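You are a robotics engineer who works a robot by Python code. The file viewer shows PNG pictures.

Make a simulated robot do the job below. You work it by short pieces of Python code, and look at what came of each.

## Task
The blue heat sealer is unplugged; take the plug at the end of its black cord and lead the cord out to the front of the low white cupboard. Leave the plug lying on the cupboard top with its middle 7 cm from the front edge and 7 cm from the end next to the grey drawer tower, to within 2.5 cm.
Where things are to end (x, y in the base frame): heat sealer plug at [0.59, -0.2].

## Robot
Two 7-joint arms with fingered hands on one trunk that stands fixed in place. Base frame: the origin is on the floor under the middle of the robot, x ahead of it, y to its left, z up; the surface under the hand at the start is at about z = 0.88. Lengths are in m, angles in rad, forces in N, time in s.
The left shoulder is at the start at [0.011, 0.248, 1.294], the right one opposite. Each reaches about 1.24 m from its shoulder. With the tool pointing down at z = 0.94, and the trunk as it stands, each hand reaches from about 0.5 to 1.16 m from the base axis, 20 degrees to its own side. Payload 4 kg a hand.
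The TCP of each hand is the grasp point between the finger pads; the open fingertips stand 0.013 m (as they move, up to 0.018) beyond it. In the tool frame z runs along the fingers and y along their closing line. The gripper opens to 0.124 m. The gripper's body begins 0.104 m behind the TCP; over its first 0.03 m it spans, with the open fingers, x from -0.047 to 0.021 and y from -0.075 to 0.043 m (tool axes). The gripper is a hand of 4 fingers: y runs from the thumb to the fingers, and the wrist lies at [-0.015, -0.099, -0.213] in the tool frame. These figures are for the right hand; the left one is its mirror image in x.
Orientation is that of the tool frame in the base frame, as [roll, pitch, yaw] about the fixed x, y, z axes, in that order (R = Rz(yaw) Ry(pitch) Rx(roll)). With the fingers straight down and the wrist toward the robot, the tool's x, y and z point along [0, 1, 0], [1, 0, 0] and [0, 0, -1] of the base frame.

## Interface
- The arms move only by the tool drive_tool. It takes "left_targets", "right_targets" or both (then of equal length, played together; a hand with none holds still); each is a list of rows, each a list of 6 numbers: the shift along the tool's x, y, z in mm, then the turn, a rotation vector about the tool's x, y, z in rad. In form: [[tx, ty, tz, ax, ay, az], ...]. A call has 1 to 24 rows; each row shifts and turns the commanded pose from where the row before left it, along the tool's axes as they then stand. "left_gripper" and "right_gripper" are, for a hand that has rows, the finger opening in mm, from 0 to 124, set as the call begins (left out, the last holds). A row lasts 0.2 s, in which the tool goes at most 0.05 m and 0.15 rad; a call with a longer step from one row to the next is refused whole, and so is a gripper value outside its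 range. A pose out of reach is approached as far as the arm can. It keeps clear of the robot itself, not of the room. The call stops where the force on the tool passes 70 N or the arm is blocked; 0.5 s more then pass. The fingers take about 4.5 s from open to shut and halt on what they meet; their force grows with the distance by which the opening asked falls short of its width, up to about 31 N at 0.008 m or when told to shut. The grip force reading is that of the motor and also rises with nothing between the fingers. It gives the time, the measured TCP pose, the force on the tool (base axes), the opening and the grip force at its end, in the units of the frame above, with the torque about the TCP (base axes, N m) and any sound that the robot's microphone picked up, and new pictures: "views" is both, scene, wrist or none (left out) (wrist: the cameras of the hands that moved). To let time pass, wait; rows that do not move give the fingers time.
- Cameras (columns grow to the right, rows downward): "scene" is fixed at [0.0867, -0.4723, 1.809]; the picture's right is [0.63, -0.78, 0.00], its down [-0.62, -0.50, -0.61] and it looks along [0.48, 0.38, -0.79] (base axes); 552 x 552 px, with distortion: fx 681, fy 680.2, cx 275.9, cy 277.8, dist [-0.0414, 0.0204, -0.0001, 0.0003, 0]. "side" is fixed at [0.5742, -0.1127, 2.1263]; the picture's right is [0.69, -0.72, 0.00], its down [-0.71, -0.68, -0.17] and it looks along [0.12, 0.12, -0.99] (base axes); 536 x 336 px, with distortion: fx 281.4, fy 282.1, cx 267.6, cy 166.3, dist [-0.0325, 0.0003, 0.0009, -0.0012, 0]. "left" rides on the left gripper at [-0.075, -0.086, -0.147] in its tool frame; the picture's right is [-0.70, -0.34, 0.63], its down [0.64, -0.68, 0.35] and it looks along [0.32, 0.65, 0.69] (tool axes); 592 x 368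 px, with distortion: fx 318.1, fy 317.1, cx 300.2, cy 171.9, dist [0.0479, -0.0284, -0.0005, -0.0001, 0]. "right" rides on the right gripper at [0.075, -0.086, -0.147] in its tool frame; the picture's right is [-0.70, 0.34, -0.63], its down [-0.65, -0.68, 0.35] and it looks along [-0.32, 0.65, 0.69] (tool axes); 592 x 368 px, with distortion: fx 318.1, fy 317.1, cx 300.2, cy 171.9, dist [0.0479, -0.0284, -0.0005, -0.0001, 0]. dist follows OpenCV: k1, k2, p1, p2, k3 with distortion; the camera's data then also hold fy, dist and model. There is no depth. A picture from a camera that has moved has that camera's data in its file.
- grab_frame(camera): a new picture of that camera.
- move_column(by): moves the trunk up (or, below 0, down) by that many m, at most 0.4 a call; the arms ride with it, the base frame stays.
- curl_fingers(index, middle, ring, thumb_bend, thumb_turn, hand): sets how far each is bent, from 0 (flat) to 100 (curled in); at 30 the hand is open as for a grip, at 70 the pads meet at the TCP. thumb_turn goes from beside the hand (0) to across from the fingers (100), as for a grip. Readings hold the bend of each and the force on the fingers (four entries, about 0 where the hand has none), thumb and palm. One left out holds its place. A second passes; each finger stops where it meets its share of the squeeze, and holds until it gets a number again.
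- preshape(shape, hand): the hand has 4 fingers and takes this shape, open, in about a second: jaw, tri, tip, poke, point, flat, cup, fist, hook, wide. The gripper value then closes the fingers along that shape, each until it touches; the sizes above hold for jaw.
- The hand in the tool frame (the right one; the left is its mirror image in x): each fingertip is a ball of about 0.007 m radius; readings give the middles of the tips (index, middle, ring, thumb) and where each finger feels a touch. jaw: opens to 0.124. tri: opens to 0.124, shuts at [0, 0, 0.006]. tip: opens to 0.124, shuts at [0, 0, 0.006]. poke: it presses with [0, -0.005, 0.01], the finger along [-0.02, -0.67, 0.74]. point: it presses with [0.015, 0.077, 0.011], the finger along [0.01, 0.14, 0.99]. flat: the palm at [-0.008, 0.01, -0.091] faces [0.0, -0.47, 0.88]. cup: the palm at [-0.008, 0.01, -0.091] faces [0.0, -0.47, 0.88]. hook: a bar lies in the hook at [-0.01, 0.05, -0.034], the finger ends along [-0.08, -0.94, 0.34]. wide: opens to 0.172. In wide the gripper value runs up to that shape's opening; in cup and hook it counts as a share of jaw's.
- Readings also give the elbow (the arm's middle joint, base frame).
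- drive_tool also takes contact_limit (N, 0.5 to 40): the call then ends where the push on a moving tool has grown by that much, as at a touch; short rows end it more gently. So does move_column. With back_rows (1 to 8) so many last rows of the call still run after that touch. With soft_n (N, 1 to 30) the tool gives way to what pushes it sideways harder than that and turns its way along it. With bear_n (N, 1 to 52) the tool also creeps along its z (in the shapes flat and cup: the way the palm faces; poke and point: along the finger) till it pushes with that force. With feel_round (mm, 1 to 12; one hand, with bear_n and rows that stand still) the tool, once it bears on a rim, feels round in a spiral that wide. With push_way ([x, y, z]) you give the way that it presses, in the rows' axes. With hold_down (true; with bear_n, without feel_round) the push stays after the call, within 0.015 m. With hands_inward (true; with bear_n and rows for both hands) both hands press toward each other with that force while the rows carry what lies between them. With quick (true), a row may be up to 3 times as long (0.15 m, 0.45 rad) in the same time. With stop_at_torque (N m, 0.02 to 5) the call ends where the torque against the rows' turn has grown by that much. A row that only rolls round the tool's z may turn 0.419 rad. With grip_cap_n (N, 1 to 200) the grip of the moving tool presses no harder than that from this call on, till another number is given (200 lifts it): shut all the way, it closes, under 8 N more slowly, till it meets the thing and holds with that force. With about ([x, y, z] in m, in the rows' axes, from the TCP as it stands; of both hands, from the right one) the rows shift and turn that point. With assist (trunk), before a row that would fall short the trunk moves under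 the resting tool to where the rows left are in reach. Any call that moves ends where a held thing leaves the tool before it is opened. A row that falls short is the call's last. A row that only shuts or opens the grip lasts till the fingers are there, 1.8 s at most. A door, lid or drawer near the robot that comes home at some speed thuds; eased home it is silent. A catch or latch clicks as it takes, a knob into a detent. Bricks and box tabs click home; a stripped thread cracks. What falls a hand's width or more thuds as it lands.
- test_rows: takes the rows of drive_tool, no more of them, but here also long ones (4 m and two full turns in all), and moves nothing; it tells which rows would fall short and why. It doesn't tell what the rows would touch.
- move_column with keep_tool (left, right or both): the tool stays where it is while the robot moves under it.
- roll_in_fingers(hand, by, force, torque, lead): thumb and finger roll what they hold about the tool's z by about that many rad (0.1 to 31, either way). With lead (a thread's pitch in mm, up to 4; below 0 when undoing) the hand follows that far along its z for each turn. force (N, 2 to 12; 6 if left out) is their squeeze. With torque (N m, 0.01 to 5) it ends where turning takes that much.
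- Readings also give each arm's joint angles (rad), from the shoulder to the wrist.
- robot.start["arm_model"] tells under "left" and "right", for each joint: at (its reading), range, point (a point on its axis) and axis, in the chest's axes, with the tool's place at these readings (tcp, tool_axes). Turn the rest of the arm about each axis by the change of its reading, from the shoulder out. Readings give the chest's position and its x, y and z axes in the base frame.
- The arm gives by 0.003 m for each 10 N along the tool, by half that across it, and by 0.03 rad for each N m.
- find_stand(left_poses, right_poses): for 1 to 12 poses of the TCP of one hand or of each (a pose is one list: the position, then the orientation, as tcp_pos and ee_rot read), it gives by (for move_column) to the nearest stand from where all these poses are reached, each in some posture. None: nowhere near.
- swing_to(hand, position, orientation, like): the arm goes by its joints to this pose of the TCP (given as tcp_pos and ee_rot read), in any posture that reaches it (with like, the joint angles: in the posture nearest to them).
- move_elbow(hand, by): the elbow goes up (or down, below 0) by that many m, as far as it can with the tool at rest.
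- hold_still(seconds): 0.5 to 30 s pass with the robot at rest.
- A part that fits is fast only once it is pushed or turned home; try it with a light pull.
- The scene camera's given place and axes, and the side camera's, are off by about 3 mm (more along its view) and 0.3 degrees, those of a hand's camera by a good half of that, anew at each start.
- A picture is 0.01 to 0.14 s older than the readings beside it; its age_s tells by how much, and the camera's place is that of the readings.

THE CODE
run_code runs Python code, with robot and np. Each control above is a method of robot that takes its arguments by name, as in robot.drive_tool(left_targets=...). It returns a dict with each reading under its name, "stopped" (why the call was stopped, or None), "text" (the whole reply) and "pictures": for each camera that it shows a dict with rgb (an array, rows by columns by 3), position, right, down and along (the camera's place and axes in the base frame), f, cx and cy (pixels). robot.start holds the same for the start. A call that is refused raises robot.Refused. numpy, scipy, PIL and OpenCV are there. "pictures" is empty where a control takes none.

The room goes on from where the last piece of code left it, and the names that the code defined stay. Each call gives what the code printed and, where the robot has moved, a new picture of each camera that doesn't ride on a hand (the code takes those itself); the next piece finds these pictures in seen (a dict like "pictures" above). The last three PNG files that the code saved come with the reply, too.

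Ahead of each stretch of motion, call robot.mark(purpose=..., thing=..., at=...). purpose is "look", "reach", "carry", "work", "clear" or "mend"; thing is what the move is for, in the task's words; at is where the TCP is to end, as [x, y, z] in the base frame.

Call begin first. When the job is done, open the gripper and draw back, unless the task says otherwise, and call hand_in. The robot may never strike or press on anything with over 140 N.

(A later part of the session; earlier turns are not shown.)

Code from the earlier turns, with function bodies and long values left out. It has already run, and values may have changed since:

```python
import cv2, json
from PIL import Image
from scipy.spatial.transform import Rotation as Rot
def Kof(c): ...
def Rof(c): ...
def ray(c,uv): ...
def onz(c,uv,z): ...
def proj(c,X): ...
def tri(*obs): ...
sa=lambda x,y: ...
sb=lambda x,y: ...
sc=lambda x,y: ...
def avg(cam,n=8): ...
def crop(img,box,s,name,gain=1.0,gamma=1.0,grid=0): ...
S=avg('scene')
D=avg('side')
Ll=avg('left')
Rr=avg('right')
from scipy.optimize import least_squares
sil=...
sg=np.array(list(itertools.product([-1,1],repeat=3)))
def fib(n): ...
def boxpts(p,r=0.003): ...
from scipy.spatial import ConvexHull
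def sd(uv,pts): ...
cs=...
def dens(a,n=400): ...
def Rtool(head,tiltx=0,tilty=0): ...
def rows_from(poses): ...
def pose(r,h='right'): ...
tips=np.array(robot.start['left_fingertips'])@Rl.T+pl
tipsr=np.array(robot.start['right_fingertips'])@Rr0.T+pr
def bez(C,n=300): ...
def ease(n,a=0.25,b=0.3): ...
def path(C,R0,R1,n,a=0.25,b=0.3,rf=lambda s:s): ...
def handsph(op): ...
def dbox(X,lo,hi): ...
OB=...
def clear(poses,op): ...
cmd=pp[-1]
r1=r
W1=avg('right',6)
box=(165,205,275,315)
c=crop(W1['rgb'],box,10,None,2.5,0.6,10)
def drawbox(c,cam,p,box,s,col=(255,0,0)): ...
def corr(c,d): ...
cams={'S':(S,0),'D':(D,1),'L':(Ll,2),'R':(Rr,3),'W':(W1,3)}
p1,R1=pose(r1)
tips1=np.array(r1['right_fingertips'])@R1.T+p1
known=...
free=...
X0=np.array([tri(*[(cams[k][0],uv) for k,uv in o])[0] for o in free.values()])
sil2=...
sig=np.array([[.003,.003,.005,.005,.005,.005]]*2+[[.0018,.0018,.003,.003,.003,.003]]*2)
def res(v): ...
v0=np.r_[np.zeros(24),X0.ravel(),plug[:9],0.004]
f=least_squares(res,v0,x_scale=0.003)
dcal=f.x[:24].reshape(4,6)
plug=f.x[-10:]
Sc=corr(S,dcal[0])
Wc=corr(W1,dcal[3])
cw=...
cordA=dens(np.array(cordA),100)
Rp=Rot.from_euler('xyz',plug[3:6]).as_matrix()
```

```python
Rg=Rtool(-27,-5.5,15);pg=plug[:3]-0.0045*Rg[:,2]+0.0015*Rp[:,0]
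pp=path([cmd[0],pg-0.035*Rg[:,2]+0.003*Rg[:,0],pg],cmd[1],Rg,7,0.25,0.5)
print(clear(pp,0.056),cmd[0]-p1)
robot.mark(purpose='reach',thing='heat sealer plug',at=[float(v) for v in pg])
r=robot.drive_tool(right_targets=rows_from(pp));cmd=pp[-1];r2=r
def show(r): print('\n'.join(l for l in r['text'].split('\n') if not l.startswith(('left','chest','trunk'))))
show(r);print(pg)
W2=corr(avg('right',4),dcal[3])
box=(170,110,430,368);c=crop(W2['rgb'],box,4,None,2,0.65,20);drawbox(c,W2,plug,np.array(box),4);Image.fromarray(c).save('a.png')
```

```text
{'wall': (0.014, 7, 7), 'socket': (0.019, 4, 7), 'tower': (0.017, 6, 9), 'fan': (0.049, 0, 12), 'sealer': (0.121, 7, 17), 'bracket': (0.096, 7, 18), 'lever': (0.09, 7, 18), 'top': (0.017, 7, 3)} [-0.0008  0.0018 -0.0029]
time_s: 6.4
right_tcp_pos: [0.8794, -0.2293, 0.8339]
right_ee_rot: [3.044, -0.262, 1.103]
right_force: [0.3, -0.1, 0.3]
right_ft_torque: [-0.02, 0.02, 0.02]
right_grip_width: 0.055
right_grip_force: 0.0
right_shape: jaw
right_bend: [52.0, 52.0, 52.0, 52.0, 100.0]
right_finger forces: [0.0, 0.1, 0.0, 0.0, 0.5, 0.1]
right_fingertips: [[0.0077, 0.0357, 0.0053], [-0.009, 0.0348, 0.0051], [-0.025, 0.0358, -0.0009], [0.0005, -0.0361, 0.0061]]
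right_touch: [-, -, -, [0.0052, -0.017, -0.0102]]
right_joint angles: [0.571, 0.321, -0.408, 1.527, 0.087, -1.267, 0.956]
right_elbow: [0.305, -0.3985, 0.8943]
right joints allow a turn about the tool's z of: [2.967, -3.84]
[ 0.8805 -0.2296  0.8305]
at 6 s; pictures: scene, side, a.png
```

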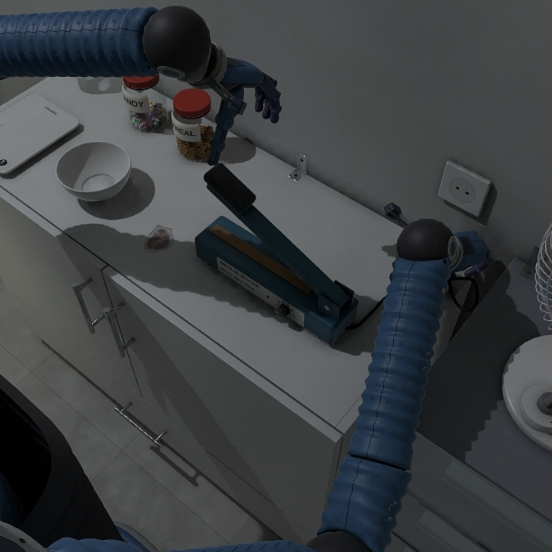

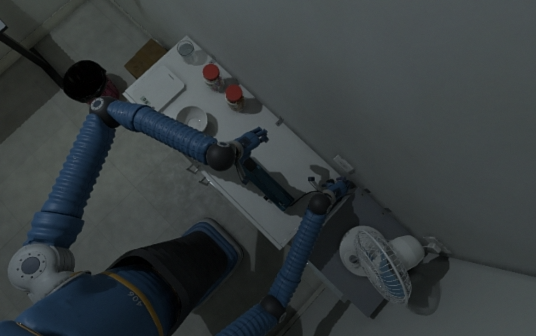

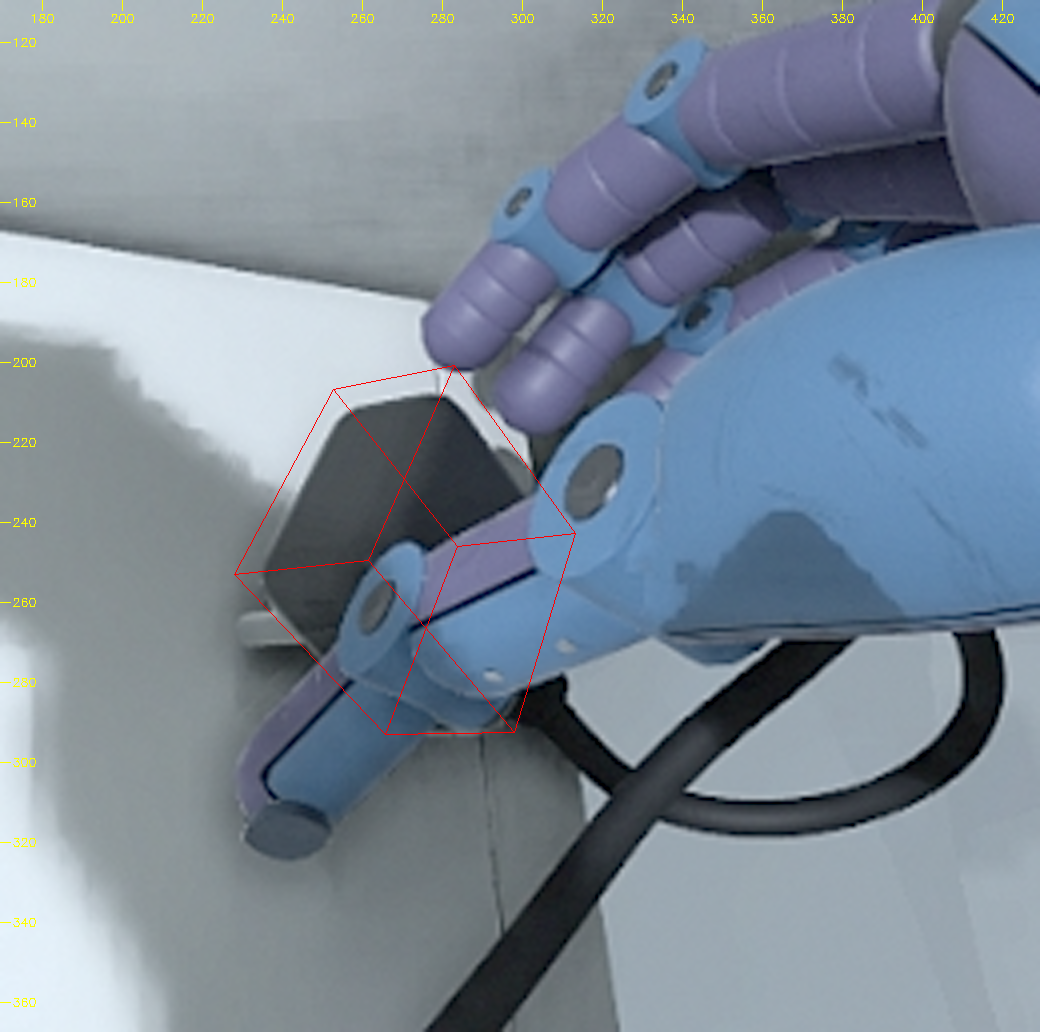

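```python
p2,R2=pose(r2)
def ontoolx(c,uv,x,p,R):
    o,d=ray(c,uv);o=R.T@(o-p);d=R.T@d;return o+d*(x-o[0])/d[0]
print('thumb IP',ontoolx(W2,(264,260.5),0.012,p2,R2),'MCP',ontoolx(W2,(318,229.5),0.02,p2,R2),'idx PIP',ontoolx(W2,(334.5,129.5),0.018,p2,R2),'DIP',ontoolx(W2,(299,160),0.017,p2,R2))
print(proj(W2,np.array(r2['right_fingertips'])@R2.T+p2))
c=crop(W2['rgb'],(0,0,592,368),2,None,1.8,0.7,50)
uv=proj(W2,boxpts(plug,plug[9]));h=ConvexHull(uv);cv2.polylines(c,[((uv[h.vertices]+.5)*2).astype(np.int32)],True,(255,0,0),1)
old=np.array([[0.78,-0.185,0.833],[0.8,-0.199,0.837],[0.817,-0.215,0.8476],[0.8317,-0.2325,0.8525],[0.842,-0.249,0.855],[0.853,-0.265,0.862],[0.858,-0.287,0.874],[0.859,-0.3,0.863]])
for X,col in [(old,(0,255,0)),(cordA,(255,255,0))]: cv2.polylines(c,[((proj(W2,X)+.5)*2).astype(np.int32)],False,col,1)
Image.fromarray(c).save('a.png')
crop(seen['scene']['rgb'],(330,200,520,370),6,'b.png',2,0.65,20)
crop(seen['side']['rgb'],(280,160,370,230),12,'c.png',2.4,0.65,20)
```

```text
thumb IP [ 0.012  -0.0215 -0.0154] MCP [ 0.02   -0.0217 -0.0624] idx PIP [ 0.018   0.0612 -0.0382] DIP [ 0.017   0.0512 -0.0089]
[[287.1589 193.1403]
 [304.7253 209.6255]
 [327.5879 220.5812]
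 [245.1741 304.7933]]
at 6 s; pictures: a.png, b.png, c.png
```

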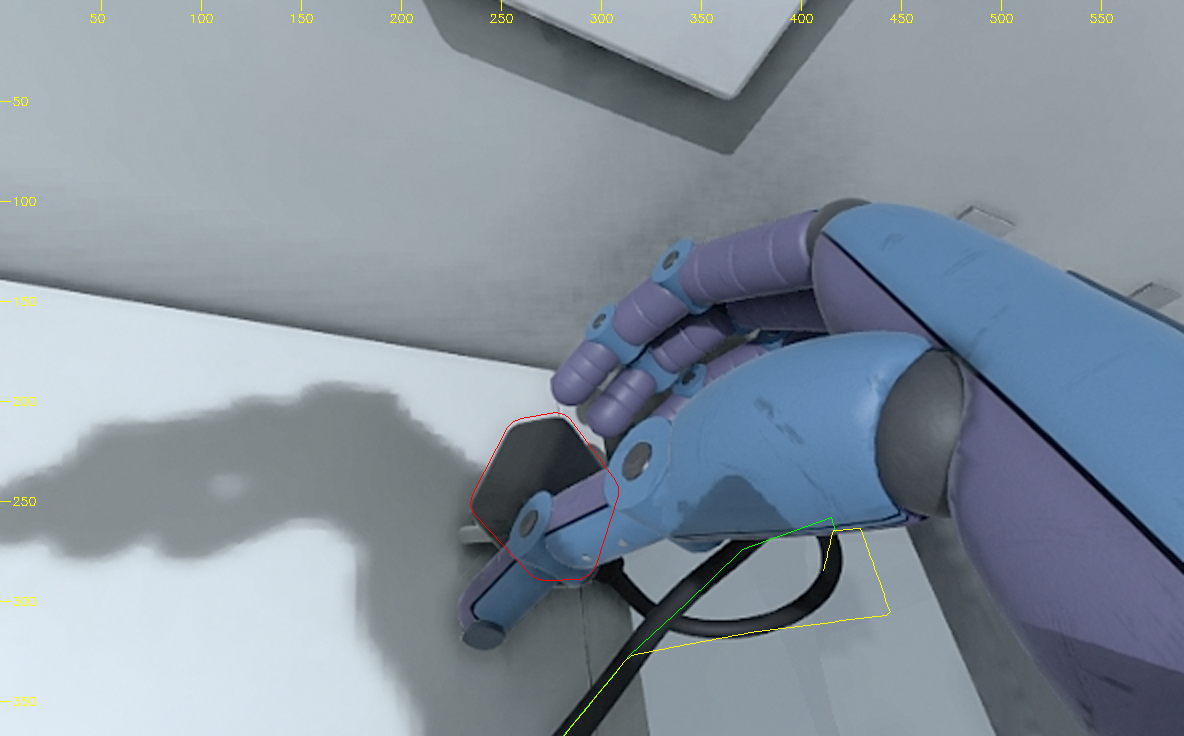

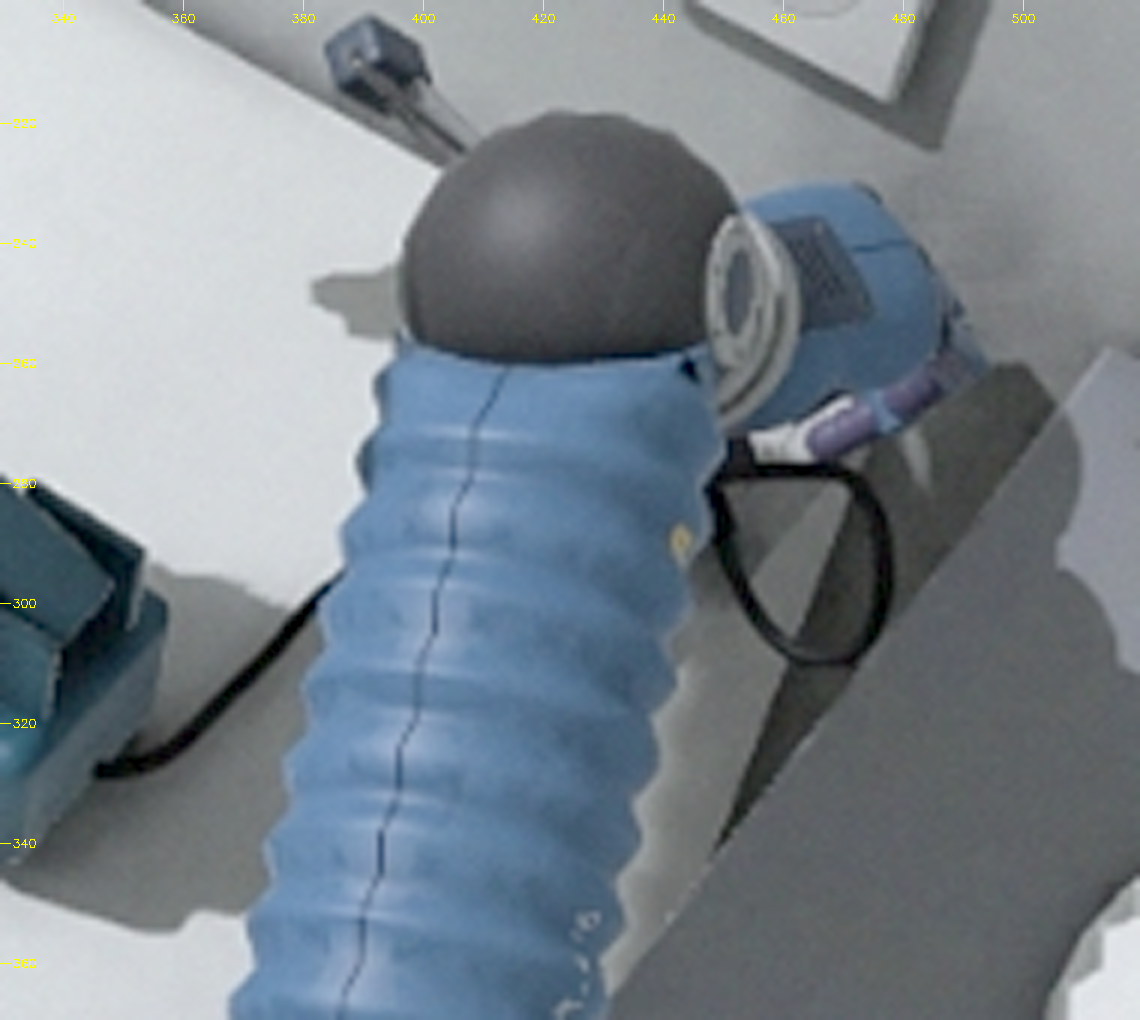

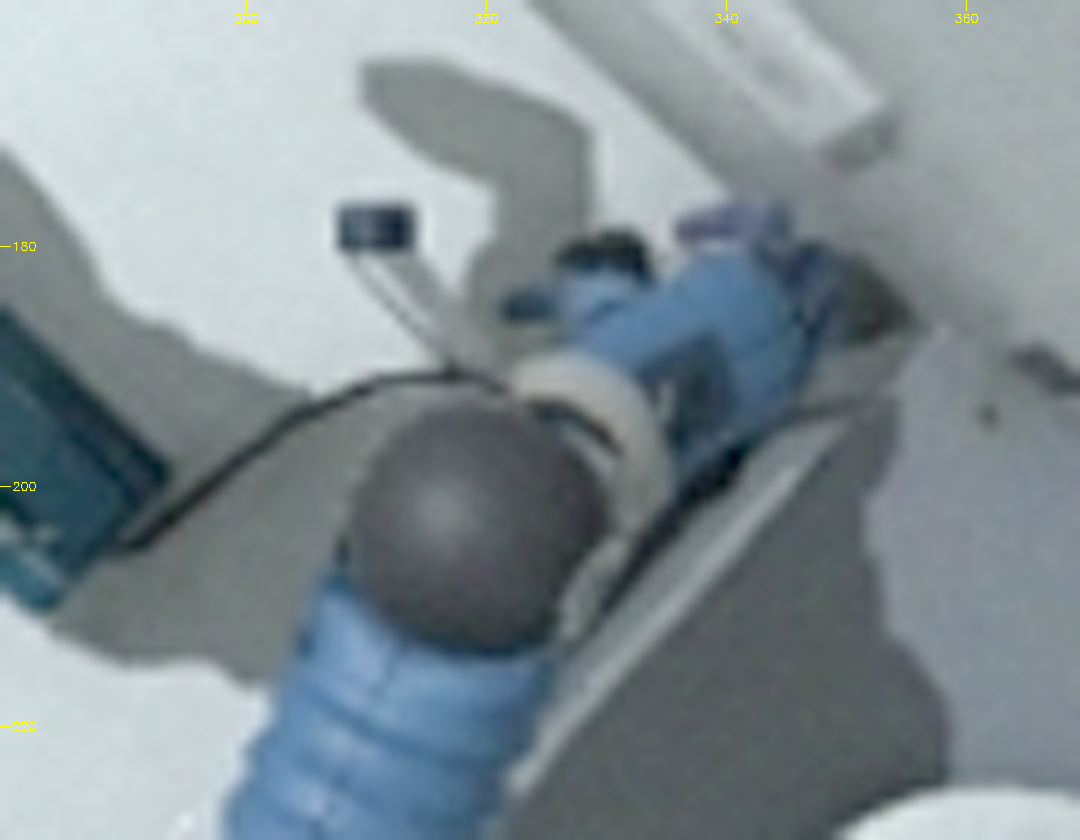

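```python
W2raw=avg('right',6)
cams['W2']=(W2raw,3)
sil2.append(('W2',[(235.3,253),(240,243),(253,217),(258,211.5),(268,209),(279,207.7),(283,209.5),(292,221),(300,231),(238,260),(249,272)]))
f2=least_squares(res,f.x,x_scale=0.003);print(f2.cost)
print(f2.x[:24].reshape(4,6));pl2=f2.x[-10:];print(pl2,np.degrees(pl2[3:6]));print(f2.x[24:33])
for q in (plug,pl2):
    Rq=Rot.from_euler('xyz',q[3:6]).as_matrix()
    print('centre in tool',R2.T@(q[:3]-p2),'touch in plug',Rq.T@(R2@np.array([0.0052,-0.017,-0.0102])+p2-q[:3]))
box=(215,185,335,330);c=crop(W2raw['rgb'],box,7,None,2.4,0.6,10)
uv=proj(corr(W2raw,f2.x[18:24]),boxpts(pl2,pl2[9]));h=ConvexHull(uv);cv2.polylines(c,[((uv[h.vertices]-box[:2]+.5)*7).astype(np.int32)],True,(255,0,0),1);Image.fromarray(c).save('a.png')
```

```text
30.572659619001485
[[ 0.0004  0.      0.0012  0.0013 -0.0004  0.007 ]
 [ 0.0005 -0.0002 -0.0003 -0.0002 -0.0028  0.0021]
 [-0.0004  0.0005  0.0022  0.0017  0.002  -0.0003]
 [-0.0002  0.0001 -0.001   0.0031 -0.0031  0.0017]]
[ 0.8804 -0.2304  0.8244 -0.0127 -0.5607  1.1086  0.0392  0.0354  0.0234  0.0054] [ -0.7292 -32.1254  63.521 ]
[ 0.949  -0.2691  0.7973  0.9488 -0.2505  0.7973  0.5179 -0.269   0.7973]
centre in tool [-0.0021  0.0007  0.0083] touch in plug [0.0118 0.0194 0.0139]
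centre in tool [-0.0029  0.0005  0.0092] touch in plug [0.013  0.0191 0.0146]
at 6 s; pictures: a.png
```

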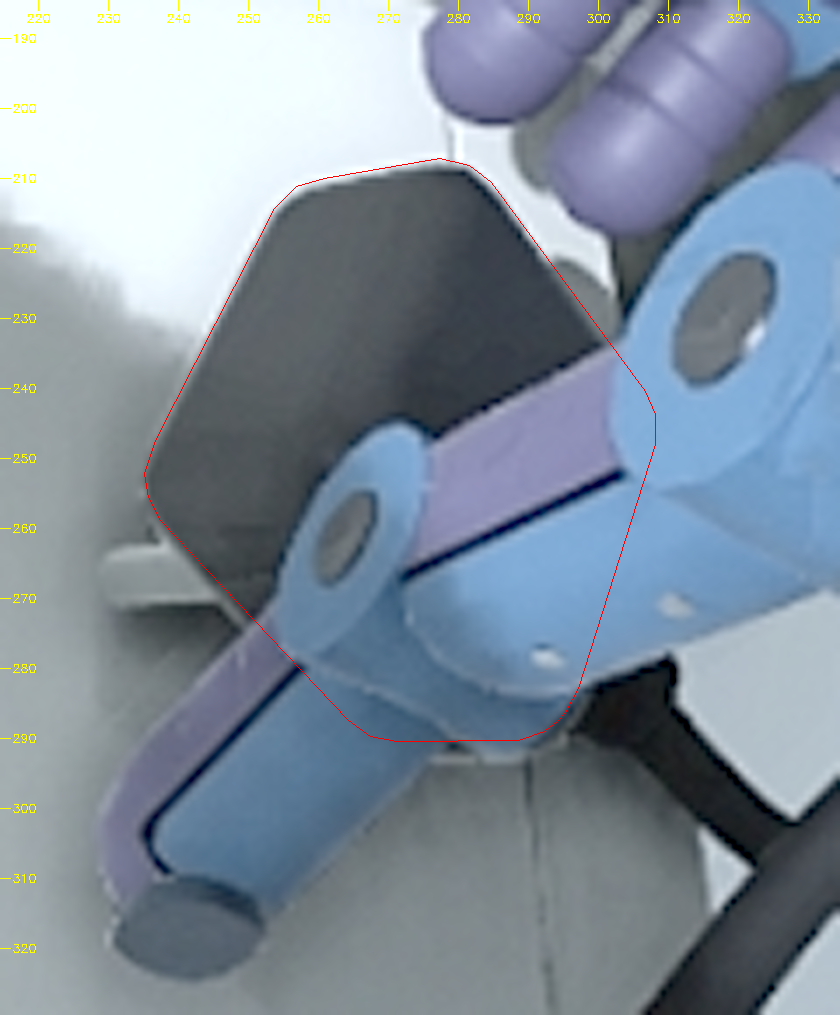

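```python
plug=pl2;dcal=f2.x[:24].reshape(4,6);Rp=Rot.from_euler('xyz',plug[3:6]).as_matrix()
Rg=Rtool(-26.5,-11,15)
pg=plug[:3]+Rp@[0.0005,-0.0247,0.0015]-Rg@[-0.0005,0.0295,0.005]
off=cmd[0]-p2;print(pg,R2.T@(pg-p2),clear([(pg,Rg)],0.05))
pp=path([cmd[0],pg+off],cmd[1],Rg,2,0.1,0.5)
robot.mark(purpose='reach',thing='heat sealer plug',at=[float(v) for v in pg])
r=robot.drive_tool(right_targets=rows_from(pp)+[[0]*6]*4,right_gripper=30,grip_cap_n=12);cmd=pp[-1];r3=r;show(r)
W3=corr(avg('right',4),dcal[3])
def overlay(cam,p,box,s,name,gain=2.2):
    c=crop(cam['rgb'],box,s,None,gain,0.6,20)
    uv=proj(cam,boxpts(p,p[9]));h=ConvexHull(uv);cv2.polylines(c,[((uv[h.vertices]-box[:2]+.5)*s).astype(np.int32)],True,(255,0,0),1);Image.fromarray(c).save(name)
overlay(W3,plug,(190,140,430,368),4,'a.png')
```

```text
[ 0.8758 -0.2279  0.8256] [-0.0025 -0.0046  0.0075] {'wall': (0.025, 0, 7), 'socket': (0.037, 0, 10), 'tower': (0.021, 0, 9), 'fan': (0.084, 0, 15), 'sealer': (0.098, 0, 17), 'bracket': (0.071, 0, 18), 'lever': (0.068, 0, 18), 'top': (0.01, 0, 3)}
time_s: 7.8
right_tcp_pos: [0.8766, -0.2286, 0.8253]
right_ee_rot: [2.954, -0.265, 1.109]
right_force: [0.4, -0.3, 0.5]
right_mean force: [0.29, -0.05, 1.26]
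right_ft_torque: [-0.01, -0.03, 0.05]
right_grip_width: 0.0414
right_grip_force: 11.7
right_shape: jaw
right_bend: [56.0, 57.0, 57.0, 57.0, 100.0]
right_finger forces: [7.1, 4.2, 3.5, 0.0, 14.4, 0.0]
right_fingertips: [[0.0076, 0.029, 0.0061], [-0.0083, 0.0276, 0.0048], [-0.0255, 0.0271, -0.0004], [0.0003, -0.0259, 0.0079]]
right_touch: [[0.0082, 0.024, 0.004], [-0.0087, 0.0229, 0.0022], [-0.0254, 0.0209, -0.0012], [0.0028, -0.0077, -0.0152]]
right_joint angles: [0.534, 0.33, -0.435, 1.559, -0.007, -1.206, 1.018]
right_elbow: [0.291, -0.4023, 0.8843]
right joints allow a turn about the tool's z of: [2.443, -4.014]
at 8 s; pictures: scene, side, a.png
```

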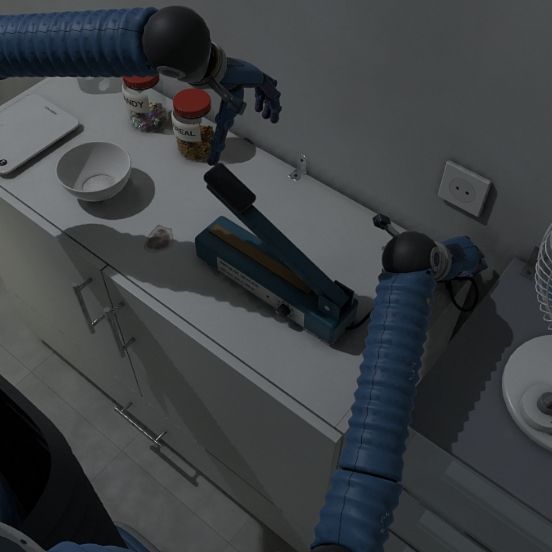

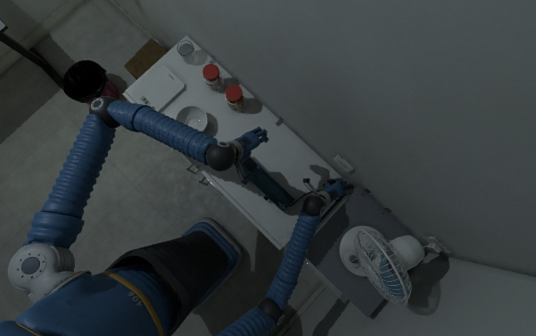

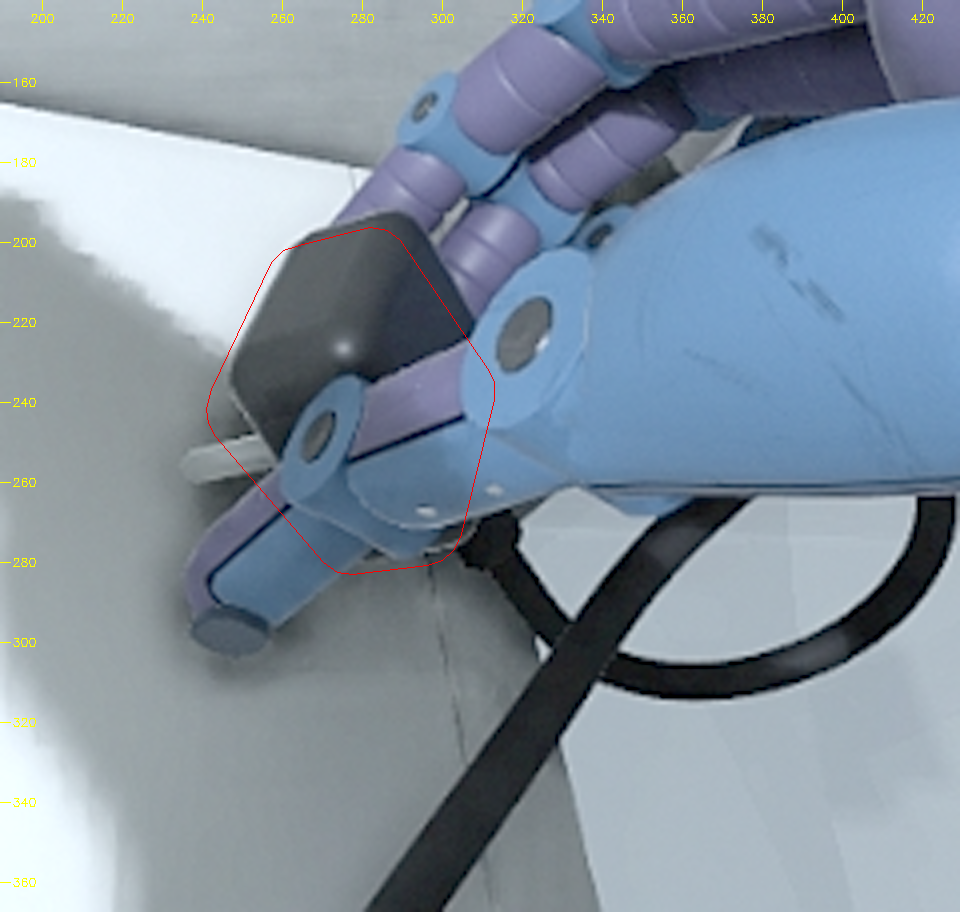

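```python
import time
p3,R3=pose(r3)
rel_end=plug[:3]-Rp[:,0]*0.036
cord0=np.array([[0.673,-0.159,0.812],[0.696,-0.166,0.803],[0.72,-0.168,0.801],[0.746,-0.172,0.804],[0.762,-0.176,0.817],[0.78,-0.185,0.831],[0.8,-0.199,0.84],[0.817,-0.215,0.8476],[0.8317,-0.2325,0.8525],[0.842,-0.249,0.856],[0.853,-0.265,0.861],[0.865,-0.287,0.862],[0.866,-0.304,0.845],[0.862,-0.312,0.825],[0.852,-0.309,0.808],[0.846,-0.297,0.8],[0.852,-0.28,0.799],rel_end])
Lc=np.linalg.norm(np.diff(cord0,axis=0),axis=1).sum();N=18;l=Lc/N;print(Lc,rel_end)
X0c=dens(cord0,N+1);T=np.diff(X0c,axis=0);T/=np.linalg.norm(T,axis=1)[:,None]
def al(a,b):
    v=np.cross(a,b);s=np.linalg.norm(v);return Rot.from_rotvec(v/max(s,1e-9)*np.arctan2(s,a@b))
F=[al(np.array([1.,0,0]),T[0])]
for i in range(1,N):F.append(al(T[i-1],T[i])*F[-1])
Fend=al(T[-1],Rp[:,0])*F[-1];F0=Rot.concatenate(F);Fs=F[0]
ii,jj=np.triu_indices(4*N+1,14)
def sim(poses,EI=3e-4,plastic=0.0):
    Fc=F0;out=[];Xp=X0c.copy()
    def kap(Fx,Fe):
        A=Rot.concatenate([Fs,Fx,Fe]);return (A[:-1].inv()*A[1:]).as_rotvec()
    k0=plastic*kap(F0,Fend)
    for p,R in poses:
        dR=R@R3.T;e=p+dR@(rel_end-p3);Fe=Rot.from_matrix(dR)*Fend
        H=np.vstack([handsph(0.04)[[2,3,6,9]],[[0,-0.016,-0.018,.011],[0.002,-0.018,-0.04,.011],[0,0.006,-0.002,0.019]]]);HX=H[:,:3]@R.T+p
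        def geo(v):
            Fx=Fc*Rot.from_rotvec(v.reshape(-1,3));return Fx,np.vstack([X0c[0],X0c[0]+np.cumsum(Fx.apply([l,0,0]),0)])
        def rs(v):
            Fx,X=geo(v);Xd=np.vstack([(X[:-1,None]+np.diff(X,axis=0)[:,None]*np.arange(4)[None,:,None]/4).reshape(-1,3),X[-1:]])
            pen=[]
            for k in ('top','tower','sealer'):
                lo,hi=OB[k];pen.append(np.maximum(0,np.minimum(X-lo,np.array(hi)-X).min(1)+0.003))
            ds=np.maximum(0,0.008-np.linalg.norm(Xd[ii]-Xd[jj],axis=1));ds=np.sqrt(np.bincount(ii,ds**2,4*N+1))
            dh=np.maximum(0,H[:,3]+.003-np.linalg.norm(Xd[:-1,None]-HX[None],axis=2)).max(1)
            return np.r_[np.sqrt(EI/l)*(kap(Fx,Fe)-k0).ravel(),np.sqrt(2*0.35*l*(X[:,2]-0.3)),30*(X[-1]-e),15*np.concatenate(pen),15*ds,10*dh,0.25*(X-Xp).ravel()]
        s=least_squares(rs,np.zeros(3*N),max_nfev=14);Fc,Xp=geo(s.x)
        out.append((Xp,EI/l*kap(Fc,Fe)[-1]-EI/l*k0[-1],900*(Xp[-1]-e)))
    return out
def carry(hd,zt=0.93,n=20):
    Rt=Rot.from_euler('z',np.radians(hd+26.5)).as_matrix()@R3
    a=path([p3,p3+[-0.01,0,0.13],[0.76,-0.235,zt+0.03],[0.59,-0.235,zt+0.02],[0.586,-0.207,0.87]],R3,Rt,n,rf=lambda s:(s-0.1)/0.85)
    return a+[(np.array([0.586,-0.205,z]),Rt) for z in (0.855,0.84,0.826,0.826)]
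def drawsim(o,ps,idx):
    row=[]
    for i in idx:
        im=np.full((420,400,3),255,np.uint8);X=o[i][0];p=ps[i][0]
        tp=lambda q:(int((q[0]-0.52)*900),int((-0.1-q[1])*900));sv=lambda q:(int((q[0]-0.52)*900),int(410-(q[2]-0.78)*900))
        cv2.line(im,tp((0.5,-0.269)),tp((1,-0.269)),(150,150,150));cv2.line(im,tp((0.56,-0.325)),tp((1,-0.325)),(0,0,0));cv2.rectangle(im,tp((0.632,-0.1)),tp((0.71,-0.154)),(0,120,180),-1);cv2.line(im,sv((0.5,0,0.798)),sv((1,0,0.798)),(150,150,150))
        for f_,key in((tp,lambda k:X[k,2]),(sv,lambda k:-X[k,1])):
            for k in sorted(range(N),key=key): cv2.line(im,f_(X[k]),f_(X[k+1]),(int(255*k/N),0,255-int(255*k/N)),4)
            cv2.circle(im,f_(p),16,(0,0,0),1)
        row.append(im)
    return np.hstack(row)
t=time.time();ims=[]
for hd,pla in [(40,0),(40,0.8),(-20,0)]:
    ps=carry(hd,n=24);o=sim(ps,plastic=pla);ims.append(drawsim(o,ps,[0,8,14,len(ps)-1]));print(hd,pla,o[0][1:],o[-1][1:],time.time()-t)
Image.fromarray(np.vstack(ims)).save('a.png')
```

```text
0.3878031678215489 [ 0.8668 -0.2577  0.8052]
40 0 (array([ 0.0018,  0.0015, -0.0003]), array([ 0.2503,  0.0146, -0.1691])) (array([-0.0016,  0.0033, -0.0038]), array([-0.0209, -0.0237,  0.1436])) 5.02799129486084
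40 0.8 (array([-0.    , -0.001 ,  0.0013]), array([ 0.0006,  0.0025, -0.0834])) (array([-0.0033, -0.0035, -0.0047]), array([ 0.0039, -0.047 ,  0.0706])) 9.453421354293823
-20 0 (array([ 0.0018,  0.0015, -0.0003]), array([ 0.2503,  0.0146, -0.1691])) (array([0.0038, 0.007 , 0.0097]), array([0.1256, 0.0529, 0.2464])) 14.347055196762085
at 8 s; pictures: a.png
```

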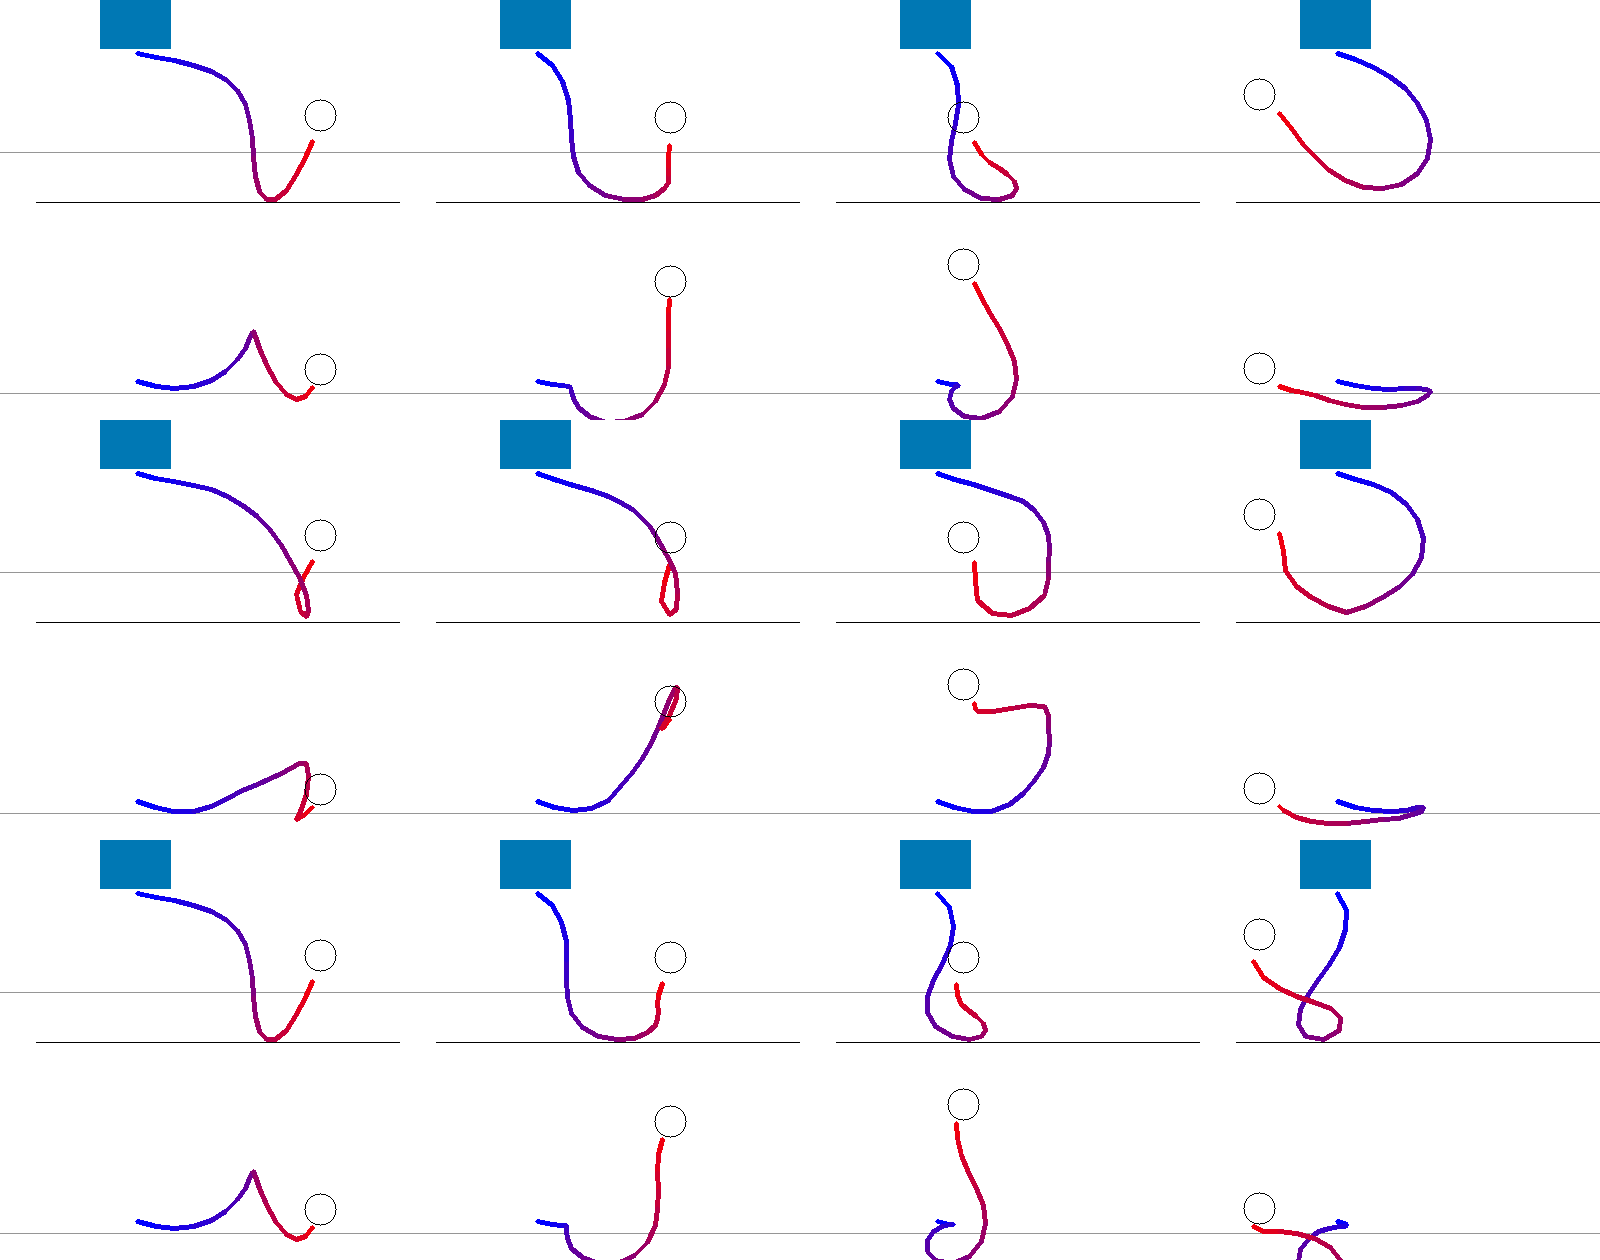

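```python
hd=38
Rt=Rtool(hd,-14,15)
tgt=np.array([0.588,-0.200,0.8245])
pt=tgt-Rt@np.array([0,0.008,0.001]);print(pt,clear([(pt,Rt)],0.056))
off=cmd[0]-p3;print(off)
above=pt+[-0.003,-0.004,0.04]
pp=path([cmd[0],cmd[0]+[-0.012,0,0.135],[0.76,-0.215,0.975],[0.585,-0.235,0.975],above],cmd[1],Rt,24,0.2,0.25,rf=lambda s:np.interp(s,[0,0.15,0.5,0.9,1],[0,0.02,0.38,0.96,1]))
print(clear(pp[1:],0.042));rows=rows_from(pp);print(np.linalg.norm(np.array(rows)[:,:3],axis=1),np.linalg.norm(np.array(rows)[:,3:],axis=1))
for q in pp[::2]:print(q[0],{k:v[0] for k,v in clear([q],0.042).items()})
show(robot.test_rows(right_targets=rows))
```

```text
[ 0.5815 -0.2047  0.8236] {'wall': (0.292, 0, 9), 'socket': (0.284, 0, 9), 'tower': (0.04, 0, 15), 'fan': (0.094, 0, 17), 'sealer': (0.016, 0, 4), 'bracket': (0.024, 0, 7), 'lever': (0.064, 0, 4), 'top': (0.006, 0, 3)}
[ 0.0003  0.0004 -0.003 ]
{'wall': (0.025, 0, 7), 'socket': (0.022, 3, 7), 'tower': (0.021, 0, 9), 'fan': (0.046, 12, 17), 'sealer': (0.035, 23, 4), 'bracket': (0.033, 23, 8), 'lever': (0.068, 0, 18), 'top': (0.011, 0, 3)}
[ 3.3389  9.8072 15.2294 18.7696 20.6374 20.8402 20.6323 20.8447 20.6425 20.6472 20.8587 20.6521 20.8614 20.6529 20.8604 20.6495 20.853  20.6357 20.6205
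 19.154  16.2474 12.7171  7.9274  2.7128] [0.0012 0.0035 0.0054 0.0067 0.02   0.057  0.057  0.057  0.057  0.057  0.057  0.0621 0.0803 0.0803 0.0803 0.0803 0.0803 0.0803 0.0796 0.0687 0.0176 0.0135
 0.0085 0.0029]
[ 0.8769 -0.2282  0.8223] {'wall': 0.025, 'socket': 0.036, 'tower': 0.021, 'fan': 0.085, 'sealer': 0.096, 'bracket': 0.069, 'lever': 0.067, 'top': 0.007}
[ 0.8754 -0.2281  0.8353] {'wall': 0.026, 'socket': 0.034, 'tower': 0.022, 'fan': 0.081, 'sealer': 0.107, 'bracket': 0.08, 'lever': 0.072, 'top': 0.02}
[ 0.8672 -0.2276  0.8683] {'wall': 0.034, 'socket': 0.022, 'tower': 0.037, 'fan': 0.066, 'sealer': 0.116, 'bracket': 0.102, 'lever': 0.085, 'top': 0.053}
[ 0.8468 -0.2263  0.9042] {'wall': 0.051, 'socket': 0.04, 'tower': 0.057, 'fan': 0.063, 'sealer': 0.111, 'bracket': 0.108, 'lever': 0.089, 'top': 0.089}
[ 0.8153 -0.225   0.9309] {'wall': 0.079, 'socket': 0.068, 'tower': 0.077, 'fan': 0.058, 'sealer': 0.107, 'bracket': 0.092, 'lever': 0.1, 'top': 0.116}
[ 0.7773 -0.2241  0.947 ] {'wall': 0.113, 'socket': 0.101, 'tower': 0.09, 'fan': 0.047, 'sealer': 0.097, 'bracket': 0.08, 'lever': 0.105, 'top': 0.132}
[ 0.7365 -0.2237  0.9542] {'wall': 0.15, 'socket': 0.137, 'tower': 0.098, 'fan': 0.046, 'sealer': 0.096, 'bracket': 0.069, 'lever': 0.104, 'top': 0.139}
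[ 0.695  -0.2235  0.9539] {'wall': 0.188, 'socket': 0.175, 'tower': 0.101, 'fan': 0.048, 'sealer': 0.098, 'bracket': 0.072, 'lever': 0.098, 'top': 0.138}
[ 0.6544 -0.2229  0.946 ] {'wall': 0.227, 'socket': 0.214, 'tower': 0.101, 'fan': 0.052, 'sealer': 0.092, 'bracket': 0.061, 'lever': 0.088, 'top': 0.13}
[ 0.6168 -0.221   0.9286] {'wall': 0.261, 'socket': 0.248, 'tower': 0.093, 'fan': 0.064, 'sealer': 0.075, 'bracket': 0.046, 'lever': 0.081, 'top': 0.113}
[ 0.5895 -0.2165  0.9005] {'wall': 0.286, 'socket': 0.273, 'tower': 0.077, 'fan': 0.077, 'sealer': 0.052, 'bracket': 0.039, 'lever': 0.076, 'top': 0.084}
[ 0.5797 -0.2111  0.8739] {'wall': 0.296, 'socket': 0.283, 'tower': 0.072, 'fan': 0.086, 'sealer': 0.04, 'bracket': 0.035, 'lever': 0.073, 'top': 0.058}
[ 0.5785 -0.2087  0.8636] {'wall': 0.297, 'socket': 0.284, 'tower': 0.068, 'fan': 0.088, 'sealer': 0.035, 'bracket': 0.033, 'lever': 0.071, 'top': 0.047}
every row is in reach
right fingertips at the last pose, as now bent (base frame): [[0.597, -0.185, 0.871], [0.606, -0.198, 0.866], [0.615, -0.213, 0.866], [0.558, -0.219, 0.853]]
at 8 s; pictures: scene, side
```

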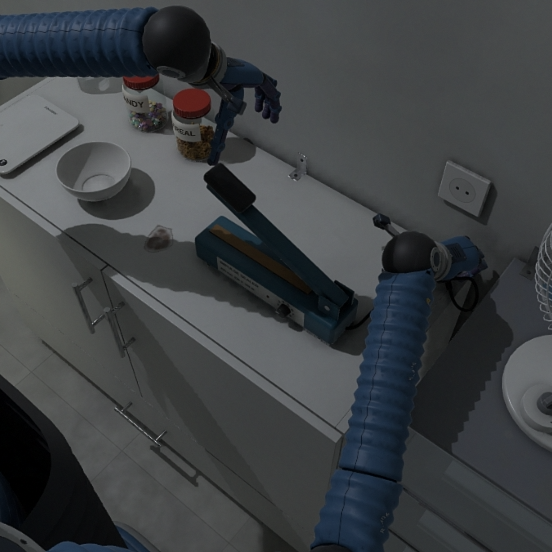

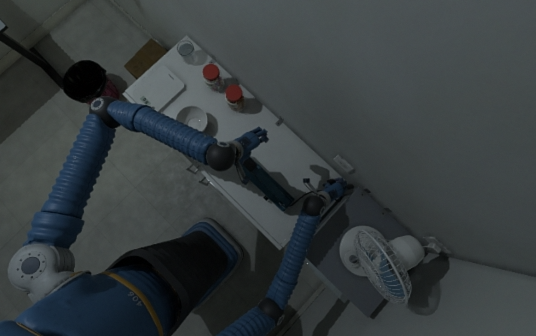

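```python
robot.mark(purpose='carry',thing='heat sealer plug',at=[float(v) for v in pt])
r=robot.drive_tool(right_targets=rows);cmd=pp[-1];r4=r;show(r)
W4=corr(avg('right',4),dcal[3]);S4=corr(avg('scene',4),dcal[0]);D4=corr(avg('side',4),dcal[1])
crop(W4['rgb'],(0,0,592,368),2,'a.png',1.8,0.7,50)
crop(S4['rgb'],(260,240,500,460),5,'b.png',2,0.65,20)
crop(D4['rgb'],(245,170,355,270),9,'c.png',2.4,0.65,20)
```

```text
time_s: 13.5
right_tcp_pos: [0.5777, -0.2093, 0.8673]
right_ee_rot: [2.892, -0.261, 2.229]
right_force: [-0.1, -0.8, -0.7]
right_ft_torque: [0.0, -0.03, -0.04]
right_grip_width: 0.0398
right_grip_force: 11.9
right_shape: jaw
right_bend: [56.0, 57.0, 57.0, 58.0, 100.0]
right_finger forces: [8.4, 4.4, 2.7, 0.0, 15.7, 0.1]
right_fingertips: [[0.0076, 0.029, 0.0061], [-0.0104, 0.0278, 0.005], [-0.0255, 0.0271, -0.0004], [-0.0006, -0.025, 0.0069]]
right_touch: [[0.0079, 0.0259, 0.0039], [-0.009, 0.0236, 0.0042], [-0.0242, 0.023, -0.0004], [0.0029, -0.0081, -0.0148]]
right_joint angles: [0.173, 0.803, -0.37, 2.119, 1.049, -0.944, 0.086]
right_elbow: [0.1066, -0.6133, 0.9347]
right joints allow a turn about the tool's z of: [1.571, -3.316]
at 14 s; pictures: scene, side, a.png, b.png, c.png
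```

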